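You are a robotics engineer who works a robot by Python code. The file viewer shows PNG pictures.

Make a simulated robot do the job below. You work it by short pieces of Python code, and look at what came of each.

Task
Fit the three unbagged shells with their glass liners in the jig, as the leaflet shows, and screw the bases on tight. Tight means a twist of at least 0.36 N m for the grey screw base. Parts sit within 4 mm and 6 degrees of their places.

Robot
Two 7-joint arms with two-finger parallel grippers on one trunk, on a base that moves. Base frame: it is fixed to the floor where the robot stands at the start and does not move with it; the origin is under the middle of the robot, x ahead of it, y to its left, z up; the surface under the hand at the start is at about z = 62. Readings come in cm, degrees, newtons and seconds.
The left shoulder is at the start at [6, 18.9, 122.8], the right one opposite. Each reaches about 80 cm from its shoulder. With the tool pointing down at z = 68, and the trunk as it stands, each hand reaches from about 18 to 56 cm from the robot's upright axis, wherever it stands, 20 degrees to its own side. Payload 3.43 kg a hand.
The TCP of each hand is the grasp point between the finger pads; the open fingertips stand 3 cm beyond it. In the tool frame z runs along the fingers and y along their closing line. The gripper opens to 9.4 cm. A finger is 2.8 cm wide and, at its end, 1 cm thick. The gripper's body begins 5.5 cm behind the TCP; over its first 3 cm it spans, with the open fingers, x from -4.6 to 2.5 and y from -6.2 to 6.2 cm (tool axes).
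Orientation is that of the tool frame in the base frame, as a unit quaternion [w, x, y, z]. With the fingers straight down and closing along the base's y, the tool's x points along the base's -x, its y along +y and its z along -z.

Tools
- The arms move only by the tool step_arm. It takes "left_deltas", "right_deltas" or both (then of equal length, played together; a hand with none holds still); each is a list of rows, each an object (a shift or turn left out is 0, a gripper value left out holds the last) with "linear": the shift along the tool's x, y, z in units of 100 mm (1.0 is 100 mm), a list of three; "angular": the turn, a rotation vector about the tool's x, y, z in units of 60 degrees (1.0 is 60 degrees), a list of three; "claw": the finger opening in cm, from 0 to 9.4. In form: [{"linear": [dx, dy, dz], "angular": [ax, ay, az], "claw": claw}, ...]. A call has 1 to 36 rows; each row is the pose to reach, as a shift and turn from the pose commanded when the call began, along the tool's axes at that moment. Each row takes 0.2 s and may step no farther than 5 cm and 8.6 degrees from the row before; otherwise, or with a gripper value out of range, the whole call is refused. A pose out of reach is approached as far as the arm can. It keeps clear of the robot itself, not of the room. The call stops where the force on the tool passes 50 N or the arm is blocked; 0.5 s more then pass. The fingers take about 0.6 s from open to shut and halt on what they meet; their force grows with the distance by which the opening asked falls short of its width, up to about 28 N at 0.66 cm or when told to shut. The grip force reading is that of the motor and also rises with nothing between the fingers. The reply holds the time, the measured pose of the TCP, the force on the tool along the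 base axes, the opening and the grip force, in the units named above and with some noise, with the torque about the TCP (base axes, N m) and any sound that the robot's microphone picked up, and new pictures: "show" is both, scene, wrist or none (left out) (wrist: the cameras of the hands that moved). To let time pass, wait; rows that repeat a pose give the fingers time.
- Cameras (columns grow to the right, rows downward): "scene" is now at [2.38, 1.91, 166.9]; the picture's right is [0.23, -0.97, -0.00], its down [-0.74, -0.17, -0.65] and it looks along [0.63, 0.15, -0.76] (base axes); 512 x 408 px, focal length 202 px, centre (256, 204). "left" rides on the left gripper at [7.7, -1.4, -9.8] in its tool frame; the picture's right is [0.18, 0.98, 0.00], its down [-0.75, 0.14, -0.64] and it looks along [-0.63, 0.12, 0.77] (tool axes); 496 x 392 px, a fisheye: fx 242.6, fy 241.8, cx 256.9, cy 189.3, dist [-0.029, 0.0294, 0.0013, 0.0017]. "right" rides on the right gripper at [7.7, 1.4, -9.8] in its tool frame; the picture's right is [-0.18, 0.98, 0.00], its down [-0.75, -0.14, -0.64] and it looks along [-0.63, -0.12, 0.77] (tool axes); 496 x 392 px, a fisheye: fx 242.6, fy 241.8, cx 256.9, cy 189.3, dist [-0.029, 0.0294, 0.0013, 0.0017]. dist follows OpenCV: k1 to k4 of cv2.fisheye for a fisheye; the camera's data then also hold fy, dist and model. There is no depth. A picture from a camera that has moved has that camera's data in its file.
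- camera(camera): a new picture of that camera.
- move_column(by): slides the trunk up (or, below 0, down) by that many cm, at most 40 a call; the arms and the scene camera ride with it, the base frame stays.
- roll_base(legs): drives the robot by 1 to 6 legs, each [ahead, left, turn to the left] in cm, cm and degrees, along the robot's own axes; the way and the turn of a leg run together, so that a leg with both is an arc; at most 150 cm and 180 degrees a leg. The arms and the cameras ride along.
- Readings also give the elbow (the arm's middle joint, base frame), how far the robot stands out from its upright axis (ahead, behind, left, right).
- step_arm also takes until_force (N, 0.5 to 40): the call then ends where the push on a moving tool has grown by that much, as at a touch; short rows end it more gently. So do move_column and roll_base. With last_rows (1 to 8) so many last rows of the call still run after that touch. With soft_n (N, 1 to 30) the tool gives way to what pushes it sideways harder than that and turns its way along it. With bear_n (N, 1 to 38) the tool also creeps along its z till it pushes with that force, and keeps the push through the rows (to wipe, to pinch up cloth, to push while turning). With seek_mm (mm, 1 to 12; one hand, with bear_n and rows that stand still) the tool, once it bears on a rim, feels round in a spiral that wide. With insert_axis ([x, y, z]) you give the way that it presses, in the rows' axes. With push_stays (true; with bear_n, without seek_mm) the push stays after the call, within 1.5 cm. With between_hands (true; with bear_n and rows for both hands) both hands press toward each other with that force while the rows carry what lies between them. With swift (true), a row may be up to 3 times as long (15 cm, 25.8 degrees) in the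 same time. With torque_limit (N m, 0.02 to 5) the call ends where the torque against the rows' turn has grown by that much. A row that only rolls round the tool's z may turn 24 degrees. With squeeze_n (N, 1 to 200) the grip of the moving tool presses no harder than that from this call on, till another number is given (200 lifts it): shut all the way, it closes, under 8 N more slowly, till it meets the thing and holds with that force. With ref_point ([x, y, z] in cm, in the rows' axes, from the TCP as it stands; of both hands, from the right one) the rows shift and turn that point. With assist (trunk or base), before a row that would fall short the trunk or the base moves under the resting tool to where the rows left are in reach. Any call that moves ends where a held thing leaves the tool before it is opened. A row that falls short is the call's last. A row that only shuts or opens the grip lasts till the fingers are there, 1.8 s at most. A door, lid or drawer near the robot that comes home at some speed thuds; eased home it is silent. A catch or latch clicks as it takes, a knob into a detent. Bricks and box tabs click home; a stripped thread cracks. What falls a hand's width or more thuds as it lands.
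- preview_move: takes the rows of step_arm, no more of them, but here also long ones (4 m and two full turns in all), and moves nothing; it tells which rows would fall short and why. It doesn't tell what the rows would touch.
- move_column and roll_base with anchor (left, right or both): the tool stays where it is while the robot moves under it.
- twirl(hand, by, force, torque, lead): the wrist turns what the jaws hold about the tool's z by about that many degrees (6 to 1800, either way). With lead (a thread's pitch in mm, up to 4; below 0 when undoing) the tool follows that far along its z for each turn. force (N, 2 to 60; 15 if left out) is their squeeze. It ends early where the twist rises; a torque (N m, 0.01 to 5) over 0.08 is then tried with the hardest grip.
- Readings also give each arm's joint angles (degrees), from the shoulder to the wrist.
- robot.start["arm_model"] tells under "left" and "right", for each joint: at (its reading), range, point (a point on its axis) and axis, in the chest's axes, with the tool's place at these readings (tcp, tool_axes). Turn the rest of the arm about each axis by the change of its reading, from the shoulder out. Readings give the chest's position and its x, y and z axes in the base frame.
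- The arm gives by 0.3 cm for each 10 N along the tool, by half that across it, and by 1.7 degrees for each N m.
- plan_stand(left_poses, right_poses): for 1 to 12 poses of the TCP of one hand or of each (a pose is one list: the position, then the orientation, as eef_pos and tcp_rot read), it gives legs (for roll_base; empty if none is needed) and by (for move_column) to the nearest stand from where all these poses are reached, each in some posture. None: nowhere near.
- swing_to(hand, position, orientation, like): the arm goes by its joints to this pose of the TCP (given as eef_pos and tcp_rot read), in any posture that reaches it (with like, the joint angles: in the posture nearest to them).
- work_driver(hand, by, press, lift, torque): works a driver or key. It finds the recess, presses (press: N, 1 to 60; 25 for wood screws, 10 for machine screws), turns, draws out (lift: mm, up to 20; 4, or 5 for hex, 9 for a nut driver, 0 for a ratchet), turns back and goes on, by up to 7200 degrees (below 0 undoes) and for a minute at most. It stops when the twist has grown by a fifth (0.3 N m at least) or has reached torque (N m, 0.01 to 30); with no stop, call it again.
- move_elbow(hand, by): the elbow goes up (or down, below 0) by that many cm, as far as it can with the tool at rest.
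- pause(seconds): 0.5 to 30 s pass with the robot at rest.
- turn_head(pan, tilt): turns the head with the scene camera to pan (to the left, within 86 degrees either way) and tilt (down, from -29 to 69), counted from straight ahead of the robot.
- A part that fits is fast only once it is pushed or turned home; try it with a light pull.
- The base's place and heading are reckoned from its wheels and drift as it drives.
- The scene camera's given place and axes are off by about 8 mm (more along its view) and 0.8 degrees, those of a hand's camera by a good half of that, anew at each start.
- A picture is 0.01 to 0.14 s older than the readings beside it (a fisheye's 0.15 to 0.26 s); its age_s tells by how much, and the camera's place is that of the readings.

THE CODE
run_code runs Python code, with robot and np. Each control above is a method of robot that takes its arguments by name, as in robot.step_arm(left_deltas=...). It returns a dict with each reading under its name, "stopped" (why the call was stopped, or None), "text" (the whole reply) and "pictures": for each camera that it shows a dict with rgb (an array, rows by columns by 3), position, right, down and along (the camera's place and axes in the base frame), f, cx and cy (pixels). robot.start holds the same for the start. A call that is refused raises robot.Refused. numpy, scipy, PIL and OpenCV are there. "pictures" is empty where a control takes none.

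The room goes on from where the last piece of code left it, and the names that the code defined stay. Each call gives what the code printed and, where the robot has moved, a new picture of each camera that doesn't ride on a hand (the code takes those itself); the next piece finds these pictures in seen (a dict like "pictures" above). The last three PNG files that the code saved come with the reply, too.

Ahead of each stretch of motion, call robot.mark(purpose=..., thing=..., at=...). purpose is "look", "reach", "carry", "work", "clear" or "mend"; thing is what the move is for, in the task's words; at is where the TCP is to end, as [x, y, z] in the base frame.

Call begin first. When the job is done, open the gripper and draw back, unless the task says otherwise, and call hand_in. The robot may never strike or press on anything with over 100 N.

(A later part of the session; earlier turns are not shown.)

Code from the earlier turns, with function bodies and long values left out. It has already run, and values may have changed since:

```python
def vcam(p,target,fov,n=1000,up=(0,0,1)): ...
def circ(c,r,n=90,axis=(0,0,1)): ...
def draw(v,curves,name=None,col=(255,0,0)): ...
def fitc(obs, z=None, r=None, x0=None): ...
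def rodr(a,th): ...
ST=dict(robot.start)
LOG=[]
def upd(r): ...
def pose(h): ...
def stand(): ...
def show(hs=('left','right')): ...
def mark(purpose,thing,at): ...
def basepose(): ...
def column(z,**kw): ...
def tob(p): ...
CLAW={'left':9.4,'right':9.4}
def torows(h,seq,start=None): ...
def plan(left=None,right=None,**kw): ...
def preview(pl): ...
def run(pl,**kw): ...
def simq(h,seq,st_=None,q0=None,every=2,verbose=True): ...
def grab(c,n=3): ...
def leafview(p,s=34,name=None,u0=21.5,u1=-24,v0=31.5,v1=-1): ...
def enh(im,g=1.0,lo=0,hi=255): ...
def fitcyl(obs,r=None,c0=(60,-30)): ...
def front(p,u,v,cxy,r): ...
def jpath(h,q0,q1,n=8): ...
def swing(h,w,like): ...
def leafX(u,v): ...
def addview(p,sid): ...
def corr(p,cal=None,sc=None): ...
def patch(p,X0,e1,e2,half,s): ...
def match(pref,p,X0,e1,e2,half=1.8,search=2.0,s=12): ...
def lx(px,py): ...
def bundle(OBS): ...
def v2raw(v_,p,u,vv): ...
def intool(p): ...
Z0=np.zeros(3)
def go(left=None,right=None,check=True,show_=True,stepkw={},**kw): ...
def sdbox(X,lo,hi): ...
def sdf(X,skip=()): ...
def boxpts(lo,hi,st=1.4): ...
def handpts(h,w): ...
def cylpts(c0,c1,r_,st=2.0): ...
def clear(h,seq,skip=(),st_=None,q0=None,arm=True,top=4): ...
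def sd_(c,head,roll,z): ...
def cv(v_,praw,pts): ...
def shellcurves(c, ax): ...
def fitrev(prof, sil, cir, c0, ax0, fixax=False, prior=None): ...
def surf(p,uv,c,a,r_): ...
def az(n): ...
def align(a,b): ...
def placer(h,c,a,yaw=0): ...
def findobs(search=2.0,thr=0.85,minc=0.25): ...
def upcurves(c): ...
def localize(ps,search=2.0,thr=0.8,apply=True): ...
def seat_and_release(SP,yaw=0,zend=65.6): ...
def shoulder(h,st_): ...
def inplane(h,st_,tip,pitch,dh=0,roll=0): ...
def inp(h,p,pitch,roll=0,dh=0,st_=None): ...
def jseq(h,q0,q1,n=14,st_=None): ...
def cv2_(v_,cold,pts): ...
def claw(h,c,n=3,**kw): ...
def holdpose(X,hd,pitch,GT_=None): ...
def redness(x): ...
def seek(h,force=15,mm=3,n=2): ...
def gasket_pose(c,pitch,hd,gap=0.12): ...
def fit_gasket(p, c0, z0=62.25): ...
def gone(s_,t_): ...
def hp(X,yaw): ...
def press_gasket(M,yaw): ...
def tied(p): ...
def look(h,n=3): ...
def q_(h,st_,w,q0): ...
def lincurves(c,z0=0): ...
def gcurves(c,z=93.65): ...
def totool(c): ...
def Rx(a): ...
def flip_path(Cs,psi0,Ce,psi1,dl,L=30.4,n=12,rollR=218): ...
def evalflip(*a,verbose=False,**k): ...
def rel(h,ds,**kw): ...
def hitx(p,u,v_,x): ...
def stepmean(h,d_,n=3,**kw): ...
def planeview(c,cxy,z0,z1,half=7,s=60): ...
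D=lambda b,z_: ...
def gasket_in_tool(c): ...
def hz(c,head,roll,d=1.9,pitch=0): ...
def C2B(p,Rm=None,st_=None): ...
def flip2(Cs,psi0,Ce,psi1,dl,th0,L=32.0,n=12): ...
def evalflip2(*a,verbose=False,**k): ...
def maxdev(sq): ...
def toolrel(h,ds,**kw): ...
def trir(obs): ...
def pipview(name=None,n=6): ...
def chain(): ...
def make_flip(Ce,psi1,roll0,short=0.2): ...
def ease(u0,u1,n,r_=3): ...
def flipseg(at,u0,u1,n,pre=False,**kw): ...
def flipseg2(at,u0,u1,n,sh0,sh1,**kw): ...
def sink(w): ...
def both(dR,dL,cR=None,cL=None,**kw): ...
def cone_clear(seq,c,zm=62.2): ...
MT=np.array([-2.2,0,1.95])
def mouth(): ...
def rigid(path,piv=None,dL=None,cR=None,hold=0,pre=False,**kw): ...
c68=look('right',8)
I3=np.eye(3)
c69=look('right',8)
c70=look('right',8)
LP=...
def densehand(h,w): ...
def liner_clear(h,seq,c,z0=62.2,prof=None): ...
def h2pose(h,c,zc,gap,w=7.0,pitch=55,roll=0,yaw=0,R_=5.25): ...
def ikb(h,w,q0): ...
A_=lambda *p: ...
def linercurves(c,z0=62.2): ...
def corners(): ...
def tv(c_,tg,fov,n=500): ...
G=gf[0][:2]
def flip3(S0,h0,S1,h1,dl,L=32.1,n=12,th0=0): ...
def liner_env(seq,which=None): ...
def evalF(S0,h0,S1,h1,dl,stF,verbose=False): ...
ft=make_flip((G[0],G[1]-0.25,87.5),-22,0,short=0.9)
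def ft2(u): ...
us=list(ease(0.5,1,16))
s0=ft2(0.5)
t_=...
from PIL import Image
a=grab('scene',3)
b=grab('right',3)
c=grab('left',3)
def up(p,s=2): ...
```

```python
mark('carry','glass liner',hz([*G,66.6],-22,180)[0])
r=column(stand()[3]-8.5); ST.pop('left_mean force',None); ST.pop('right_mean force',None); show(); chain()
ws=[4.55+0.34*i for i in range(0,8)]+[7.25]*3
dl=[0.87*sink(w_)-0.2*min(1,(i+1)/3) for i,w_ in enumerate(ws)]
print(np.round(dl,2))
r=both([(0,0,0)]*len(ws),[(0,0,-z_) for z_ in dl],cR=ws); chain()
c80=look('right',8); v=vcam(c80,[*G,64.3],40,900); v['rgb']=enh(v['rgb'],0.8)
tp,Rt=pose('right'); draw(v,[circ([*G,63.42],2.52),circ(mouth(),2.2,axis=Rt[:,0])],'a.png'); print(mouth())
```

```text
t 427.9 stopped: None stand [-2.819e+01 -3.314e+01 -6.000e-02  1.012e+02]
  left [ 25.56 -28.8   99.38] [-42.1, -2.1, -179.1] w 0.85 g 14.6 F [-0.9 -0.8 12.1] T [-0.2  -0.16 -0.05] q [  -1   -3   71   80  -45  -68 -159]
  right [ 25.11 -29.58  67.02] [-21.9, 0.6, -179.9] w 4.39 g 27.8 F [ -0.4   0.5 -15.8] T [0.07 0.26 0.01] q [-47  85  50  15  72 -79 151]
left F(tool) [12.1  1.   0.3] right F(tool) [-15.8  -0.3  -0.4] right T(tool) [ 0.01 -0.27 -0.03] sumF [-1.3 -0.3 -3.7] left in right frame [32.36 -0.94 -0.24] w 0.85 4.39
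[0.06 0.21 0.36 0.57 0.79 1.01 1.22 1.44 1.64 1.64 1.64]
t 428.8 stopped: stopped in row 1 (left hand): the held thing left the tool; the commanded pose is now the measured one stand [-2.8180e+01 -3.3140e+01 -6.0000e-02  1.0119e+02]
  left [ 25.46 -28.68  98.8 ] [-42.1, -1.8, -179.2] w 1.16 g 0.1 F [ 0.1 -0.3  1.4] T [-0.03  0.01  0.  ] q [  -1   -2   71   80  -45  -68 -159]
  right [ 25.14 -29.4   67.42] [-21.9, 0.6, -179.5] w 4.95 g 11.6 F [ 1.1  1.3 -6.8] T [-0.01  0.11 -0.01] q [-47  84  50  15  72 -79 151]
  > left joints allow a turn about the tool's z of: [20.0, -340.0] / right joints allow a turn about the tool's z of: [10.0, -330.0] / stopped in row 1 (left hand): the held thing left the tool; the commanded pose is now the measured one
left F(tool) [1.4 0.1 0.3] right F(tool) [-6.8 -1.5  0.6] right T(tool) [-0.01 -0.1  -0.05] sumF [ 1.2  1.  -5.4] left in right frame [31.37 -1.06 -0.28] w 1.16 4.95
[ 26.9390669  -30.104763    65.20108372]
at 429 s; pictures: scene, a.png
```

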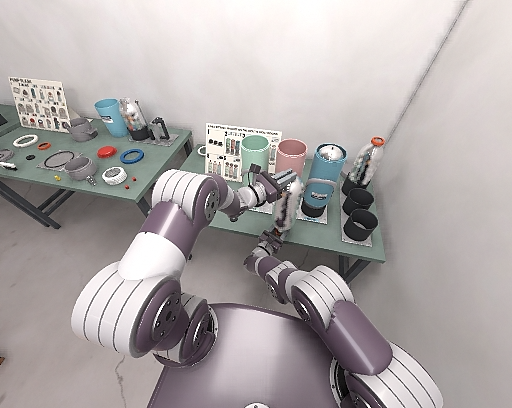

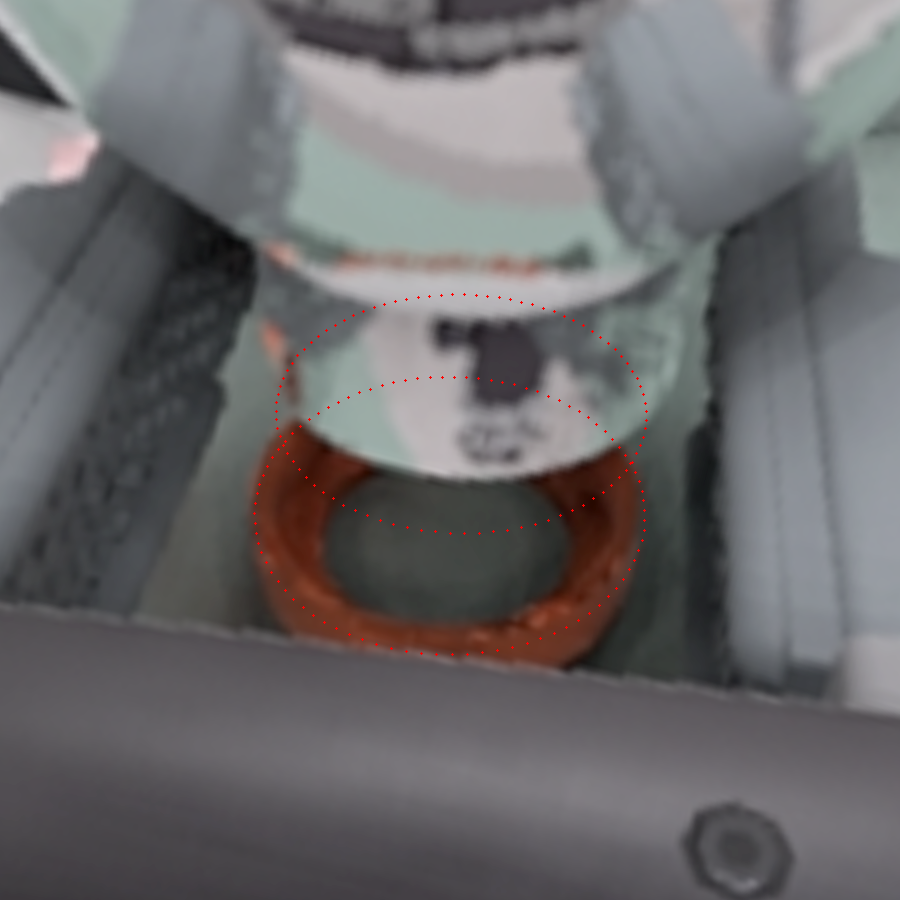

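```python
c81=look('left',8); s81=corr(grab('scene',8),sc=Z0)
v_=vcam(totool(c81),[-1.0,0,2],26,700,up=(-1,0,0)); v_['rgb']=enh(v_['rgb'],0.7)
tl,Rl=pose('left'); tp,Rt=pose('right')
v2=vcam(s81,tl+1.9*Rl[:,2]-[0,0,2],16,700)
Image.fromarray(np.hstack([v_['rgb'],v2['rgb']])).save('a.png')
up(c81).save('l.png')
print(ST['text'])
print('neck',(tp+1.9*Rt[:,2]).round(2),'pip',(tl+1.9*Rl[:,2]).round(2))
```

```text
clock: 428.8
left_eef_pos: [35.87, -16.02, 98.8]
left_tcp_rot: [0.113, 0.685, -0.119, 0.709]
left_wrist_force: [0.2, -0.2, 1.4]
left_torque: [-0.03, 0.0, 0.0]
left_width: 1.16
left_grasp_force: 0.1
left_joint angles: [-1.2, -2.5, 71.0, 80.1, -44.6, -68.5, -159.4]
left_elbow: [0.47, -15.85, 119.36]
right_eef_pos: [35.86, -16.81, 67.42]
right_tcp_rot: [-0.011, 0.711, 0.005, 0.704]
right_wrist_force: [0.5, 1.6, -6.8]
right_torque: [-0.05, 0.1, -0.01]
right_width: 4.95
right_grasp_force: 11.6
right_joint angles: [-47.0, 84.3, 50.0, 14.8, 71.9, -79.0, 151.4]
right_elbow: [9.5, -33.19, 89.11]
left joints allow a turn about the tool's z of: [20.0, -340.0]
right joints allow a turn about the tool's z of: [10.0, -330.0]
trunk travel left (down, up): [-58.4, 40.6]
robot x, y, heading: [-11.72, -41.3, 23.3]
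stands out: [57.6, 25.3, 26.6, 28.1]
chest position: [-11.7, -41.21, 101.19]
chest axes: [[0.9199, 0.3922, -0.0019], [-0.3922, 0.9199, -0.0009], [0.0014, 0.0016, 1.0]]
head pan, tilt: [13.1, 49.7]
stopped in row 1 (left hand): the held thing left the tool; the commanded pose is now the measured one
neck [ 26.91 -30.11  67.4 ] pip [ 26.87 -29.95  98.86]
at 429 s; pictures: a.png, l.png
```

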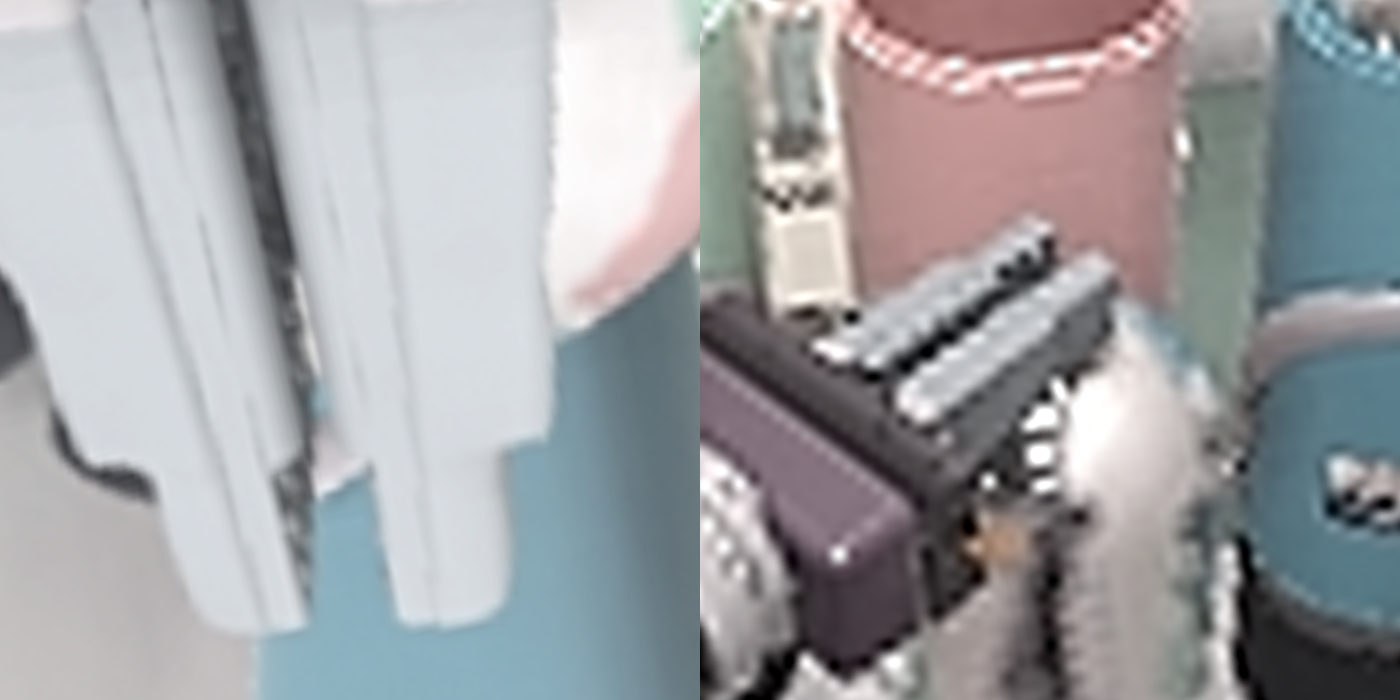

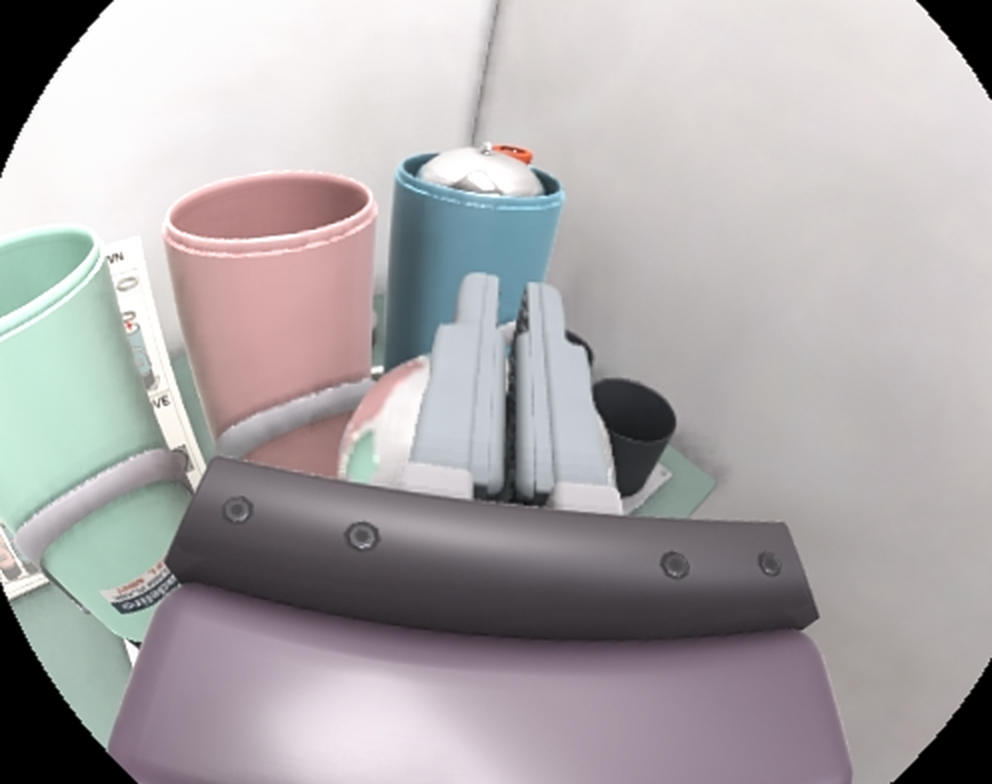

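```python
r=robot.camera(camera='left'); print(r['text'])
```

```text
taken
at 429 s; pictures: none, as the robot has not moved
```

```python
r=upd(robot.pause(seconds=0.5)); show(); chain()
c82=look('left',8)
v_=vcam(totool(c82),[-1.0,0,2],26,700,up=(-1,0,0)); v_['rgb']=enh(v_['rgb'],0.6)
v0=vcam(totool(tied(c)),[-1.0,0,2],26,700,up=(-1,0,0)); v0['rgb']=enh(v0['rgb'],0.6)
Image.fromarray(np.hstack([v0['rgb'],v_['rgb']])).save('a.png')
```

```text
t 429.3 stopped: None stand [-2.8180e+01 -3.3140e+01 -6.0000e-02  1.0119e+02]
  left [ 25.59 -28.77  98.84] [-42.2, -1.3, -179.3] w 0.95 g 5.9 F [-0.4  0.1  3.5] T [-0.03 -0.06  0.04] q [  -1   -2   71   80  -45  -68 -159]
  right [ 25.14 -29.41  67.28] [-21.9, 0.5, -179.3] w 4.88 g 16.1 F [-1.  -0.6 -8.5] T [ 0.06  0.12 -0.02] q [-47  85  50  15  72 -79 152]
left F(tool) [ 2.7  0.  -0.2] right F(tool) [-7.5  0.1  0.4] right T(tool) [-0.02 -0.14  0.01] sumF [ 0.1 -0.1 -4.8] left in right frame [31.55 -1.13 -0.09] w 0.95 4.88
at 429 s; pictures: scene, a.png
```

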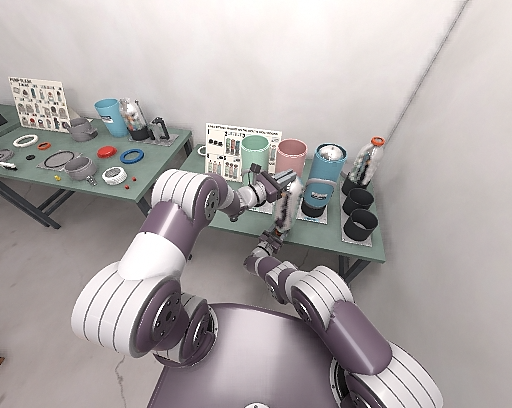

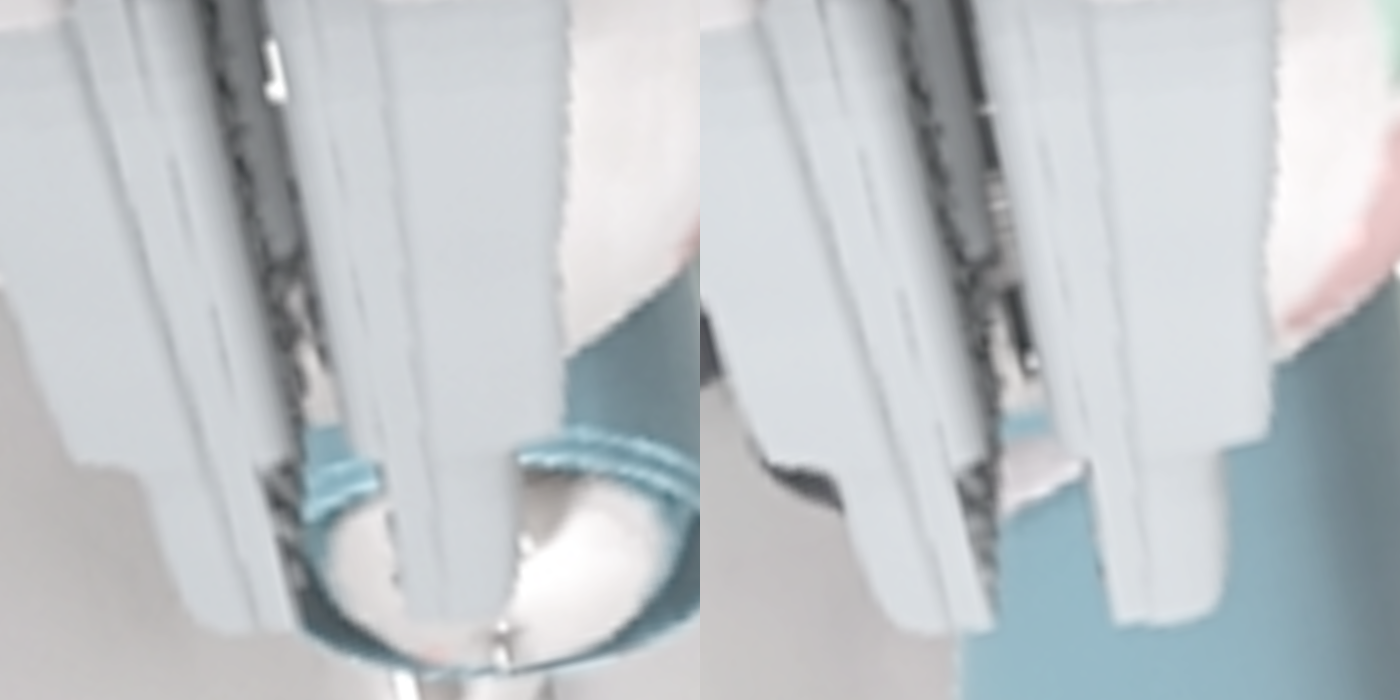

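```python
ws=[4.92+0.335*i for i in range(0,8)]+[7.265]*3
wl=ws[1:]+ws[-1:]
dl=[0.87*(w_+0.1-4.88)/2/0.684+0.1 for w_ in wl]
print(np.round(ws,2),np.round(dl,2))
r=both([(0,0,0)]*len(ws),[(0,0,-z_) for z_ in dl],cR=ws); chain()
c80=look('right',8); v=vcam(c80,[*G,64.3],40,900); v['rgb']=enh(v['rgb'],0.8)
tp,Rt=pose('right'); draw(v,[circ([*G,63.42],2.52),circ(mouth(),2.2,axis=Rt[:,0])],'a.png'); print(mouth())
```

```text
[4.92 5.26 5.59 5.92 6.26 6.6  6.93 7.26 7.26 7.26 7.26] [0.4  0.62 0.83 1.04 1.25 1.47 1.68 1.68 1.68 1.68 1.68]
t 430.2 stopped: stopped in row 3 (left hand): the held thing left the tool; the commanded pose is now the measured one stand [-2.8190e+01 -3.3140e+01 -6.0000e-02  1.0119e+02]
  left [ 25.5  -28.87  98.55] [-42.1, -1.4, -179.4] w 0.7 g 1.6 F [-0.2  1.   2.7] T [-0.03 -0.02 -0.05] q [  -1   -2   71   80  -45  -68 -160]
  right [ 25.1  -29.55  67.24] [-22.2, 0.5, -179.3] w 5.94 g 16.0 F [-0.4  0.4 -6. ] T [-0.02  0.06 -0.03] q [-47  84  50  15  72 -79 152]
  > left joints allow a turn about the tool's z of: [20.0, -340.0] / right joints allow a turn about the tool's z of: [10.0, -330.0] / stopped in row 3 (left hand): the held thing left the tool; the commanded pose is now the measured one
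left F(tool) [ 2.7 -0.6 -0.8] right F(tool) [-6.  -0.1 -0.4] right T(tool) [-0.03 -0.05 -0.04] sumF [-0.6  1.4 -3.3] left in right frame [31.3  -1.13 -0.15] w 0.7 5.94
[ 26.89970827 -30.25614247  65.02386049]
at 430 s; pictures: scene, a.png
```

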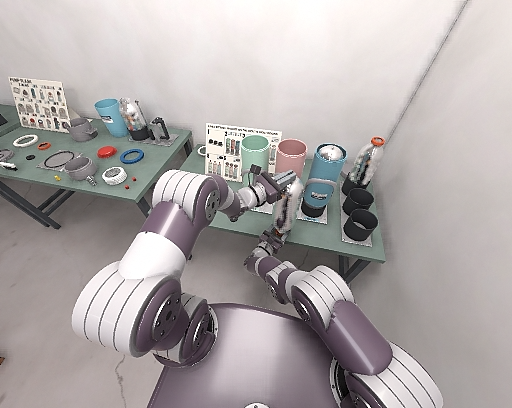

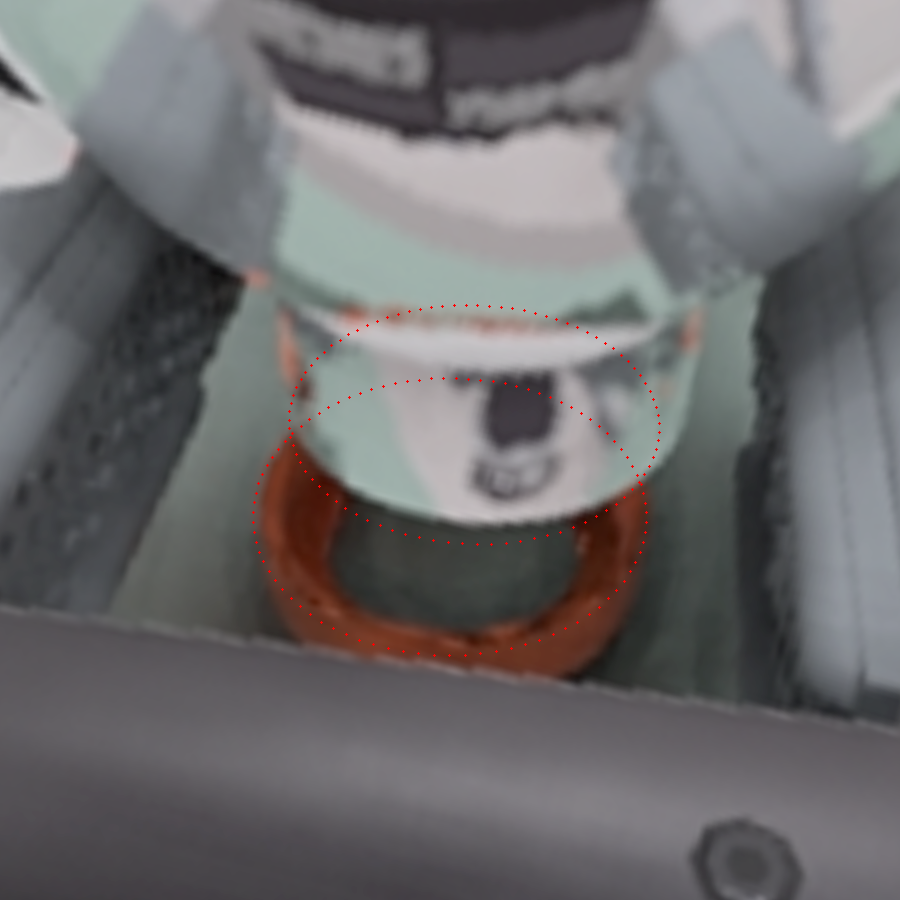

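```python
def both(dR,dL,cR=None,cL=None,**kw):
    """bench-frame shifts for both hands, from the commanded poses"""
    out={}
    for h,ds,cs_ in(('right',dR,cR),('left',dL,cL)):
        Rt=pose(h)[1]; rows=[]
        for i,d_ in enumerate(ds):
            row={'linear':[float(x) for x in Rt.T@np.array(d_,float)/10]}
            if cs_ is not None and cs_[i] is not None: row['claw']=float(cs_[i]); CLAW[h]=cs_[i]
            rows.append(row)
        out[h+'_deltas']=rows
    ST.pop('left_mean force',None); ST.pop('right_mean force',None)
    r=upd(robot.step_arm(**out,**kw)); show(); return r
dl=[0.3,0.6,0.85,1.0,1.15,1.3,1.45,1.55,1.65,1.65,1.65,1.65,1.65]
cL=[None,1.2,None,None,None,None,None,None,None,None,0.8,None,None]
cR=[None,None,None,None,6.28,None,6.62,None,6.96,7.3,None,None,None]
r=both([(0,0,0)]*len(dl),[(0,0,-z_) for z_ in dl],cR=cR,cL=cL); chain()
c80=look('right',8); v=vcam(c80,[*G,64.3],40,900); v['rgb']=enh(v['rgb'],0.8)
tp,Rt=pose('right'); draw(v,[circ([*G,63.42],2.52),circ(mouth(),2.2,axis=Rt[:,0])],'a.png'); print(mouth())
```

```text
t 434.2 stopped: None stand [-2.8180e+01 -3.3160e+01 -6.0000e-02  1.0119e+02]
  left [ 25.32 -29.02  96.75] [-42.0, -1.3, -179.6] w 0.8 g 0.3 F [0.  0.1 0.1] T [0.02 0.03 0.  ] q [  -2    0   72   78  -44  -70 -161]
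  right [ 25.11 -29.61  67.42] [-21.9, 0.6, -179.4] w 8.61 g 27.6 F [-0.3 -0.2 -0.3] T [0.03 0.01 0.02] q [-47  84  50  15  72 -79 152]
  > left joints allow a turn about the tool's z of: [20.0, -340.0] / right joints allow a turn about the tool's z of: [10.0, -330.0]
left F(tool) [ 0.1 -0.1  0.1] right F(tool) [ 0.1  0.2 -0.1] right T(tool) [ 0.02 -0.02  0.02] sumF [-0.  -0.2  0.2] left in right frame [29.32 -0.91 -0.36] w 0.8 8.61
[ 26.9036898  -30.30671278  65.19839208]
at 434 s; pictures: scene, a.png
```

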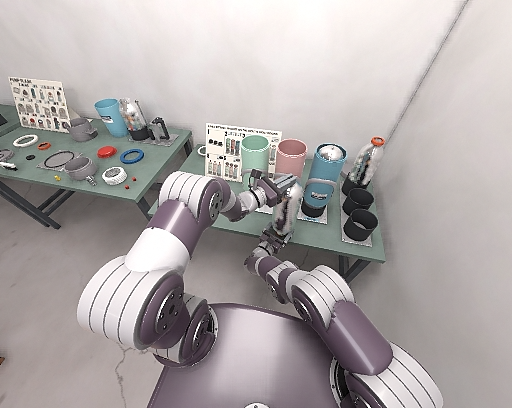

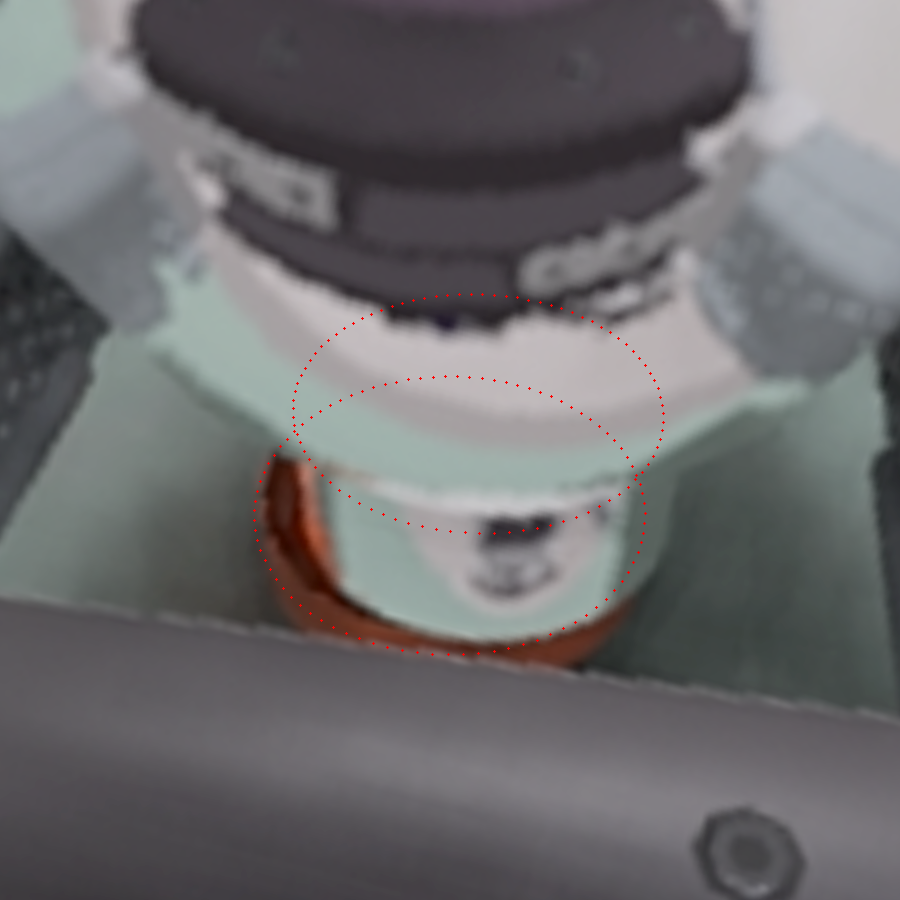

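```python
c83=look('left',8); s83=corr(grab('scene',8),sc=Z0); c84=look('right',8)
tl,Rl=pose('left'); tp,Rt=pose('right')
v_=vcam(c83,tl+1.9*Rl[:,2]-[0,0,3],60,800)
Lc=np.array([26.9,-30.3])
lc=[circ([*Lc,63.15+h_],r_) for h_,r_ in LP[4:-2]]
v2=vcam(s83,[*Lc,82],26,800)
Image.fromarray(np.hstack([draw(v_,lc),draw(v2,lc)])).save('a.png')
v3=vcam(c84,[*Lc,72],100,1000); draw(v3,lc+[circ([*Lc,63.42],2.2),circ([*Lc,65.2],2.2)],'b.png')
print(ST['text'])
```

```text
clock: 434.2
left_eef_pos: [35.87, -16.39, 96.75]
left_tcp_rot: [0.115, 0.689, -0.117, 0.706]
left_wrist_force: [0.0, 0.1, 0.1]
left_mean force: [0.15, 0.02, 0.07]
left_torque: [0.01, 0.04, 0.0]
left_width: 0.8
left_grasp_force: 0.3
left_joint angles: [-1.7, 0.3, 72.4, 78.4, -43.7, -69.6, -161.0]
left_elbow: [1.53, -15.65, 118.05]
right_eef_pos: [35.91, -17.01, 67.42]
right_tcp_rot: [-0.011, 0.711, 0.004, 0.703]
right_wrist_force: [-0.2, -0.3, -0.3]
right_mean force: [-0.09, -0.17, 0.13]
right_torque: [0.02, 0.02, 0.02]
right_width: 8.61
right_grasp_force: 27.6
right_joint angles: [-46.8, 84.1, 50.4, 14.9, 71.7, -78.9, 151.7]
right_elbow: [9.61, -33.2, 89.16]
left joints allow a turn about the tool's z of: [20.0, -340.0]
right joints allow a turn about the tool's z of: [10.0, -330.0]
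trunk travel left (down, up): [-58.4, 40.6]
robot x, y, heading: [-11.72, -41.3, 23.3]
stands out: [58.3, 25.3, 26.6, 28.1]
chest position: [-11.69, -41.23, 101.19]
chest axes: [[0.9199, 0.3922, -0.0019], [-0.3922, 0.9199, -0.0008], [0.0015, 0.0015, 1.0]]
head pan, tilt: [13.1, 49.7]
at 434 s; pictures: a.png, b.png
```

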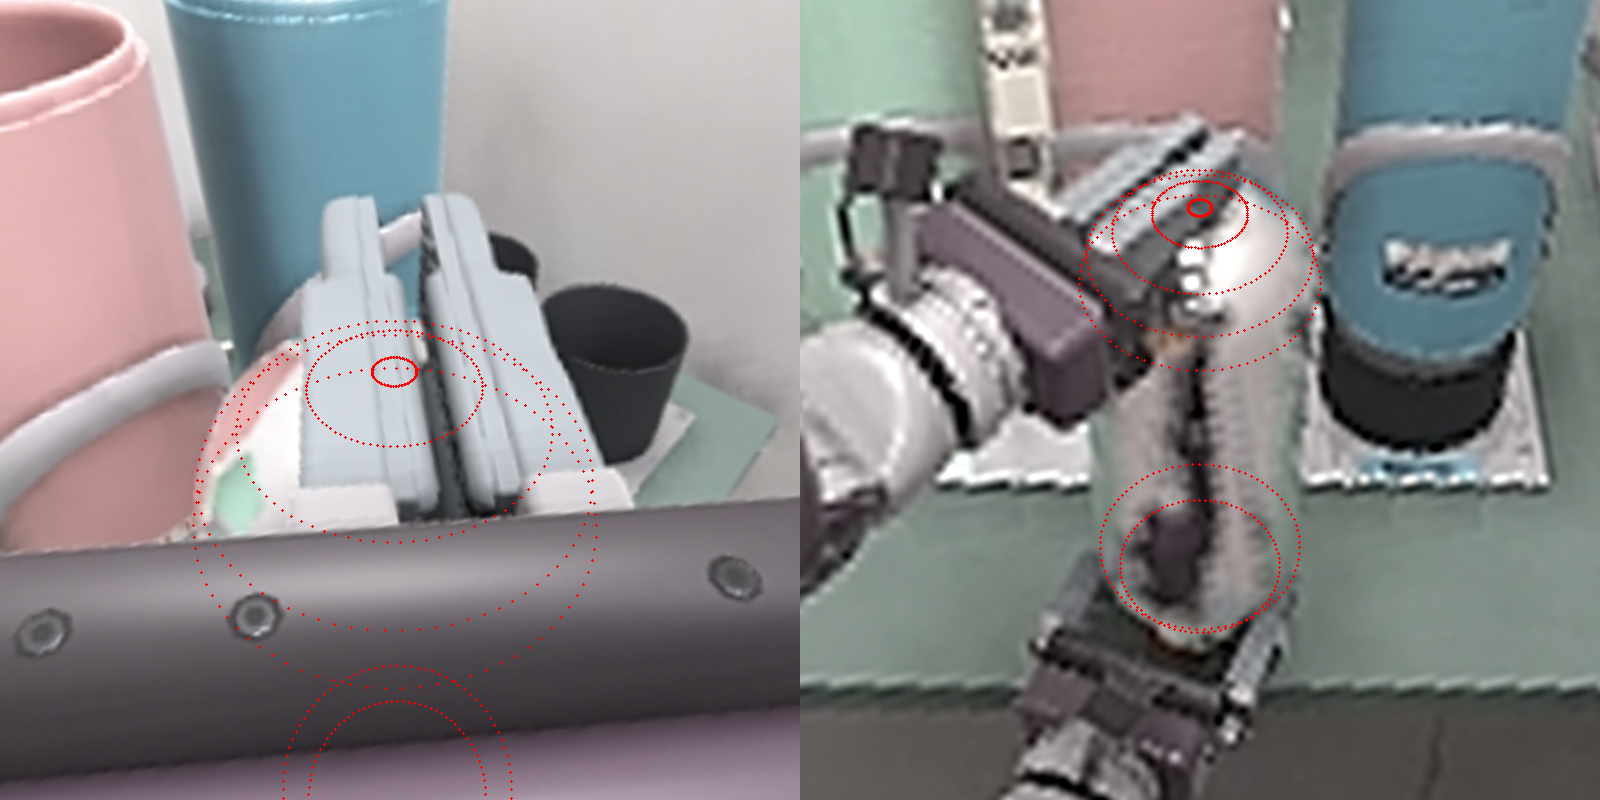

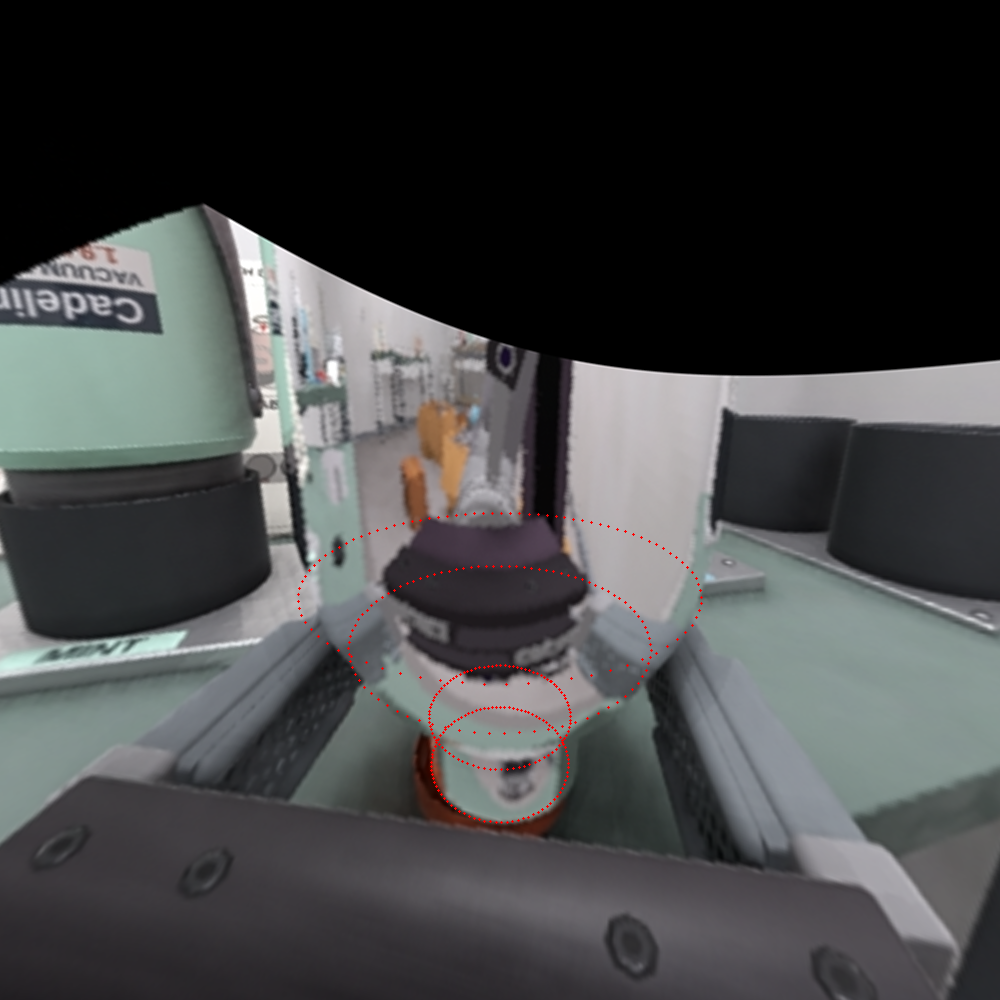

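```python
v=vcam(c80,[*G,64.3],40,900)
mf=fitc([(v,[(340,590),(380,615),(430,633),(490,640),(550,632),(600,610),(640,570),(660,535)])],z=63.42); print(mf)
mark('mend','glass liner',tl+[0,0,-0.9])
xs=[0.15,0.4,0.65,0.9,1.15,1.4,1.6]
r=rel('left',[(0.1*min(1,x_/0.4),0.0,-x_,1.6) for x_ in xs],until_force=2.5)
if r['stopped']:
    r=toolrel('left',[(-0.1,0,0,1.3),(-0.2,0,0,0.72),(-0.3,0,0,0.72),(-0.3,0,0,0.72),(-0.3,0,0,0.72)]); chain()
show()
c80=look('right',8); v=vcam(c80,[*G,64.3],40,900); v['rgb']=enh(v['rgb'],0.8)
tp,Rt=pose('right'); draw(v,[circ([*G,63.42],2.52),circ([26.9,-30.4,63.42],2.2)],'a.png')
```

```text
(array([ 27.01, -30.4 ,  63.42,   2.33]), np.float64(0.015))
t 435.7 stopped: stopped in row 5 (left hand): the force on the tool changed by as much as was asked; the commanded pose now lies on the row's line, as far along as the tool got stand [-2.8180e+01 -3.3140e+01 -6.0000e-02  1.0119e+02]
  left [ 25.45 -28.91  96.02] [-42.1, -1.3, -179.7] w 1.62 g 0.1 F [-0.3  0.3 -0.6] T [-0.07 -0.01  0.03] q [  -1    2   73   78  -44  -70 -161]
  > left joints allow a turn about the tool's z of: [10.0, -340.0] / stopped in row 5 (left hand): the force on the tool changed by as much as was asked; the commanded pose now lies on the row's line, as far along as the tool got
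t 437.3 stopped: None stand [-2.8170e+01 -3.3140e+01 -6.0000e-02  1.0119e+02]
  left [ 25.48 -28.87  96.03] [-42.1, -1.6, -179.5] w 0.9 g 18.4 F [-0.3 -0.3  3.6] T [-0.11 -0.04  0.  ] q [  -2    2   73   77  -44  -71 -162]
  > left joints allow a turn about the tool's z of: [10.0, -340.0]
left F(tool) [3.9 0.6 0.5] right F(tool) [-2.2 -0.3 -0.5] right T(tool) [ 0.02 -0.16 -0.05] sumF [-0.6 -0.2  1.8] left in right frame [28.8  -0.92 -0.54] w 0.9 8.55
t 437.3 stopped: None stand [-2.8170e+01 -3.3140e+01 -6.0000e-02  1.0119e+02]
  left [ 25.48 -28.87  96.03] [-42.1, -1.6, -179.5] w 0.9 g 18.4 F [-0.3 -0.3  3.6] T [-0.11 -0.04  0.  ] q [  -2    2   73   77  -44  -71 -162]
  right [ 25.23 -29.63  67.22] [-21.9, 1.0, -179.7] w 8.55 g 28.1 F [-0.5 -0.1 -2.6] T [0.02 0.17 0.02] q [-47  84  50  15  72 -79 152]
  > left joints allow a turn about the tool's z of: [10.0, -340.0]
at 437 s; pictures: scene, a.png
```

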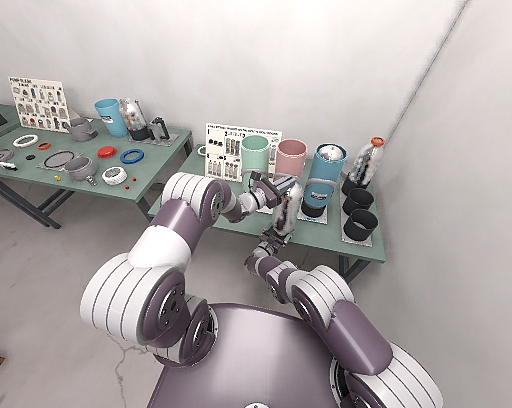

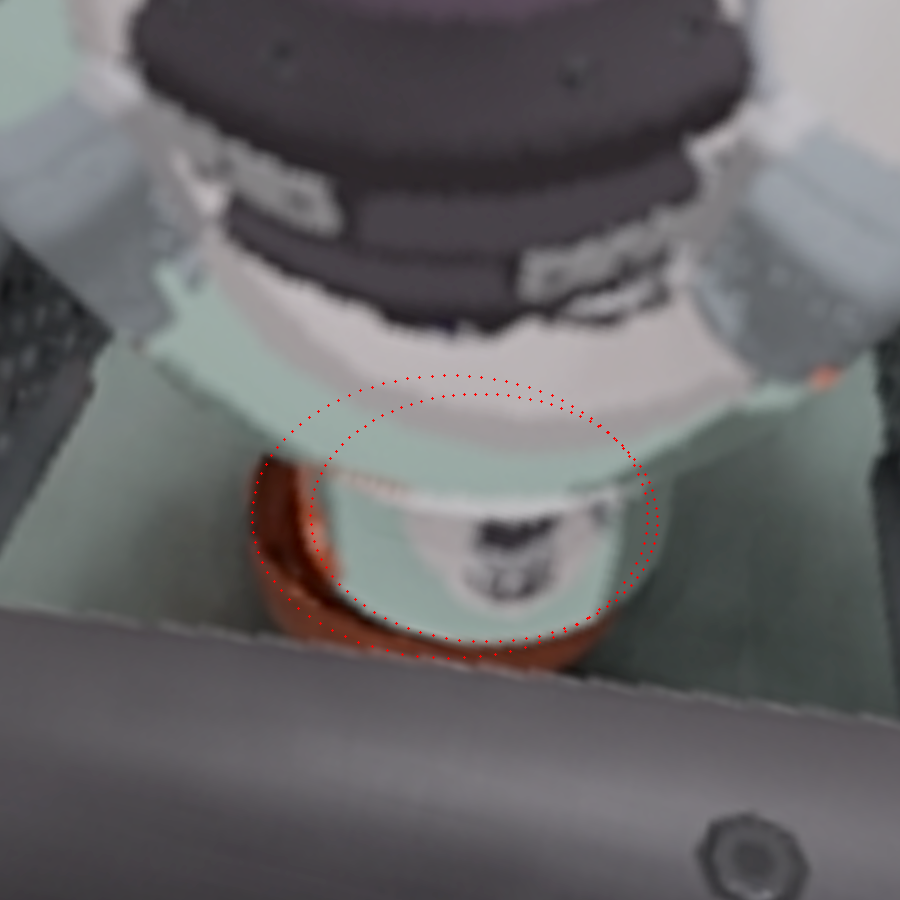

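```python
tp,Rt=pose('right'); MT=Rt.T@(np.array([26.92,-30.38,63.42])-tp); print(MT)
HG=-22; fG=np.array([np.cos(np.radians(HG)),np.sin(np.radians(HG)),0]); lG=np.array([-fG[1],fG[0],0])
mark('work','orange gasket',hz([*G,66.3],HG,180)[0])
st=[(0.8,0,0.05),(2.2,0,0.1),(4,0,0.12),(5.8,0.03,0.1),(7.2,0.08,0.05),(8,0.15,-0.05),(8,0.25,-0.17),(8,0.38,-0.27),(8,0.5,-0.35),(8,0.6,-0.42)]
pth=[(l_*lG+[0,0,z_],rodr(fG,np.radians(-a_))) for a_,l_,z_ in st]
r=rigid(pth,dL=[(0,0,-0.1),(0,0,-0.2)],hold=2); chain()
c85=look('right',8); v=vcam(c85,[*G,63.6],36,900); v['rgb']=enh(v['rgb'],0.8)
tp,Rt=pose('right'); draw(v,[circ([*G,63.42],2.52),circ(mouth(),2.2,axis=Rt[:,0])],'a.png'); print(mouth())
```

```text
[-3.76785907  0.08391698  1.9111681 ]
t 439.8 stopped: None stand [-2.8310e+01 -3.3190e+01 -7.0000e-02  1.0112e+02]
  left [ 27.42 -24.17  95.2 ] [-41.7, -4.7, 173.3] w 0.86 g 18.1 F [ 1.5  1.4 11.9] T [-0.25 -0.18  0.02] q [   6   10   71   71  -50  -76 -152]
  right [ 25.54 -28.78  66.81] [-22.1, 0.6, 172.3] w 8.54 g 27.8 F [-4.6 -5.   0.9] T [-0.15  0.13  0.  ] q [-47  88  44  15  72 -79 142]
  > left joints allow a turn about the tool's z of: [20.0, -330.0] / right joints allow a turn about the tool's z of: [20.0, -320.0]
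left F(tool) [12.4 -0.2  1.3] right F(tool) [-1.2  6.4 -1.2] right T(tool) [ 0.01 -0.06 -0.19] sumF [-2.2 -4.4 12.1] left in right frame [28.8  -1.13 -0.32] w 0.86 8.54
[ 27.04990641 -30.02960061  63.06633261]
at 440 s; pictures: scene, a.png
```

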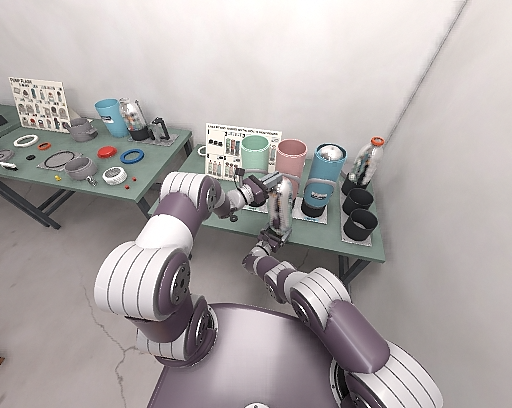

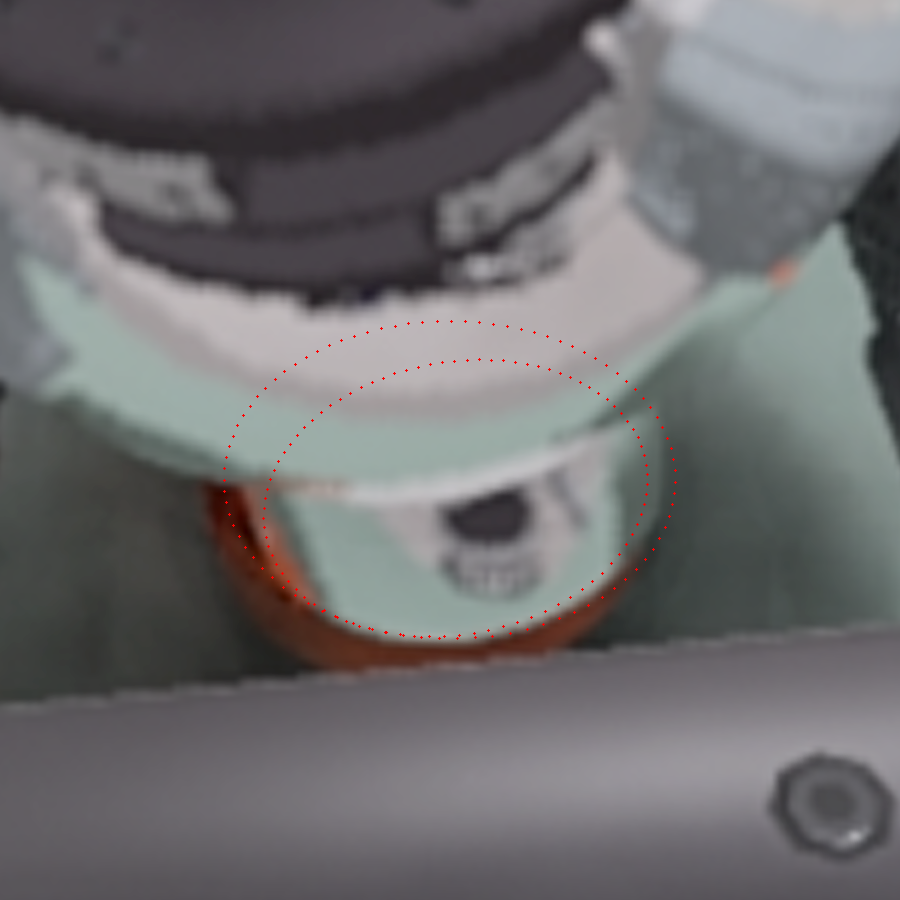

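```python
G1=np.array([27.48,-34.5])
ims=[]
for c_,g_ in((c68,G1),(c69,G1),(c70,G1),(c85,G)):
    v=vcam(c_,[*g_,63.4],26,640); v['rgb']=enh(v['rgb'],0.65); ims.append(draw(v,[circ([*g_,63.42],2.52,n=40)]))
Image.fromarray(np.vstack([np.hstack(ims[:2]),np.hstack(ims[2:])])).save('a.png')
for l in LOG:
    if 'right_eef_pos' in l and 300<l['clock']<350 and l['right_eef_pos'][2]<67 and l['right_width']>6.9 : print(l['clock'],l['right_eef_pos'][2],l['left_eef_pos'][2],l['right_width'],l.get('left_mean force'),l.get('right_mean force'))
```

```text
316.2 65.29 94.72 9.4 [-0.19, 0.99, 13.74] [0.18, -0.11, -0.03]
319.4 65.28 94.39 9.4 [0.34, 0.26, 4.09] [0.09, 0.06, -0.13]
323.0 63.97 94.45 7.02 None None
332.9 64.09 94.52 7.16 None None
334.2 63.99 94.52 7.16 None None
336.3 66.73 96.79 7.26 [-0.41, -0.11, 14.51] [1.11, -0.33, -18.22]
338.6 66.66 96.41 7.26 [0.03, 0.71, 6.02] [0.18, -0.76, -10.14]
340.5 65.45 95.11 7.26 [-0.42, 0.46, 6.29] [0.97, -1.71, -9.38]
342.6 64.78 94.93 7.24 [0.31, 0.13, 11.26] [0.94, 0.4, -3.82]
at 440 s; pictures: a.png
```

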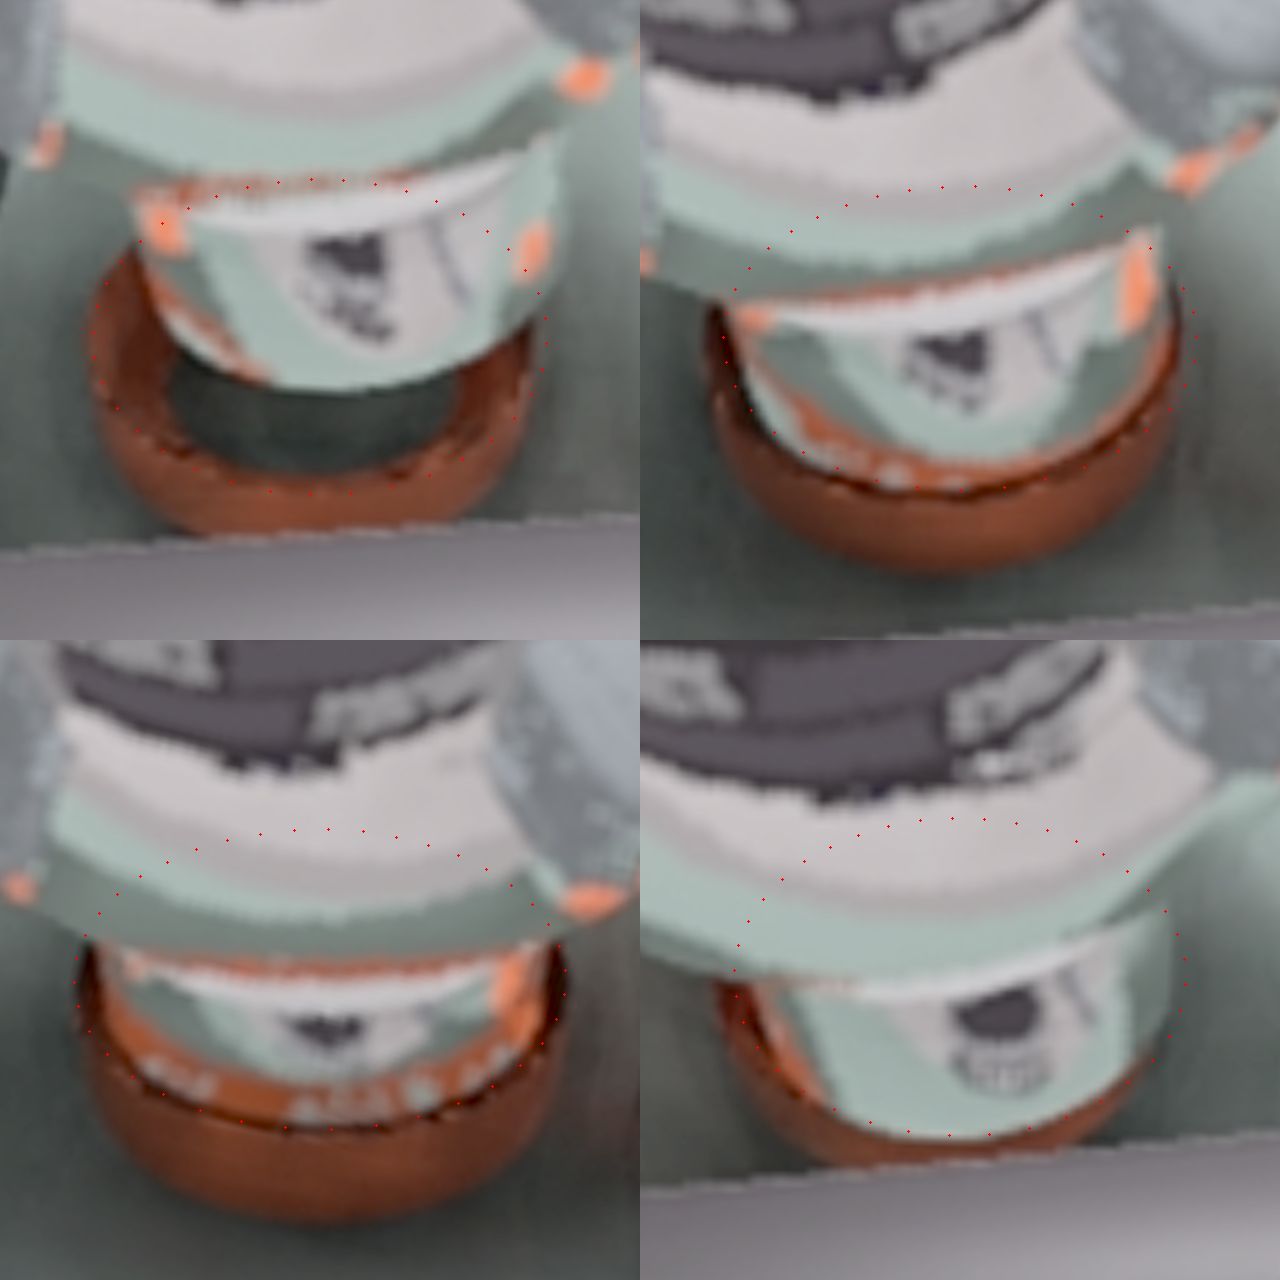

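```python
mark('mend','orange gasket',pose('right')[0]+[0,0,1.2])
pth=[(l_*lG+[0,0,z_],I3) for l_,z_ in [(-0.08,0.2),(-0.18,0.5),(-0.22,0.85),(-0.22,1.15),(-0.22,1.3)]]
r=rigid(pth,dL=[(0,0,-0.1),(0,0,-0.15)],hold=2); chain()
c86=look('right',10); v=vcam(c86,[*G,63.6],26,1000); v['rgb']=enh(v['rgb'],0.65)
tp,Rt=pose('right'); draw(v,[circ([*G,63.42],2.52,n=40),circ(mouth(),2.2,axis=Rt[:,0],n=40)],'a.png'); print(mouth())
```

```text
t 441.3 stopped: None stand [-2.8150e+01 -3.3280e+01 -6.0000e-02  1.0119e+02]
  left [ 27.35 -24.38  96.36] [-41.7, -4.6, 173.3] w 0.86 g 18.4 F [0.6 1.1 9.9] T [-0.15 -0.17  0.01] q [   6    7   70   73  -50  -75 -152]
  right [ 25.35 -28.83  67.9 ] [-21.9, 1.0, 172.2] w 8.5 g 27.7 F [ -1.9  -0.7 -15.3] T [ 0.01  0.17 -0.02] q [-47  84  48  17  72 -79 143]
  > left joints allow a turn about the tool's z of: [30.0, -330.0] / right joints allow a turn about the tool's z of: [30.0, -320.0]
left F(tool) [10.5 -0.3  0.6] right F(tool) [-14.9  -0.4  -0.2] right T(tool) [ 0.   -0.16 -0.06] sumF [-0.1 -0.  -4.4] left in right frame [28.86 -0.98 -0.29] w 0.86 8.5
[ 26.83789829 -30.06747426  64.14607134]
at 441 s; pictures: scene, a.png
```

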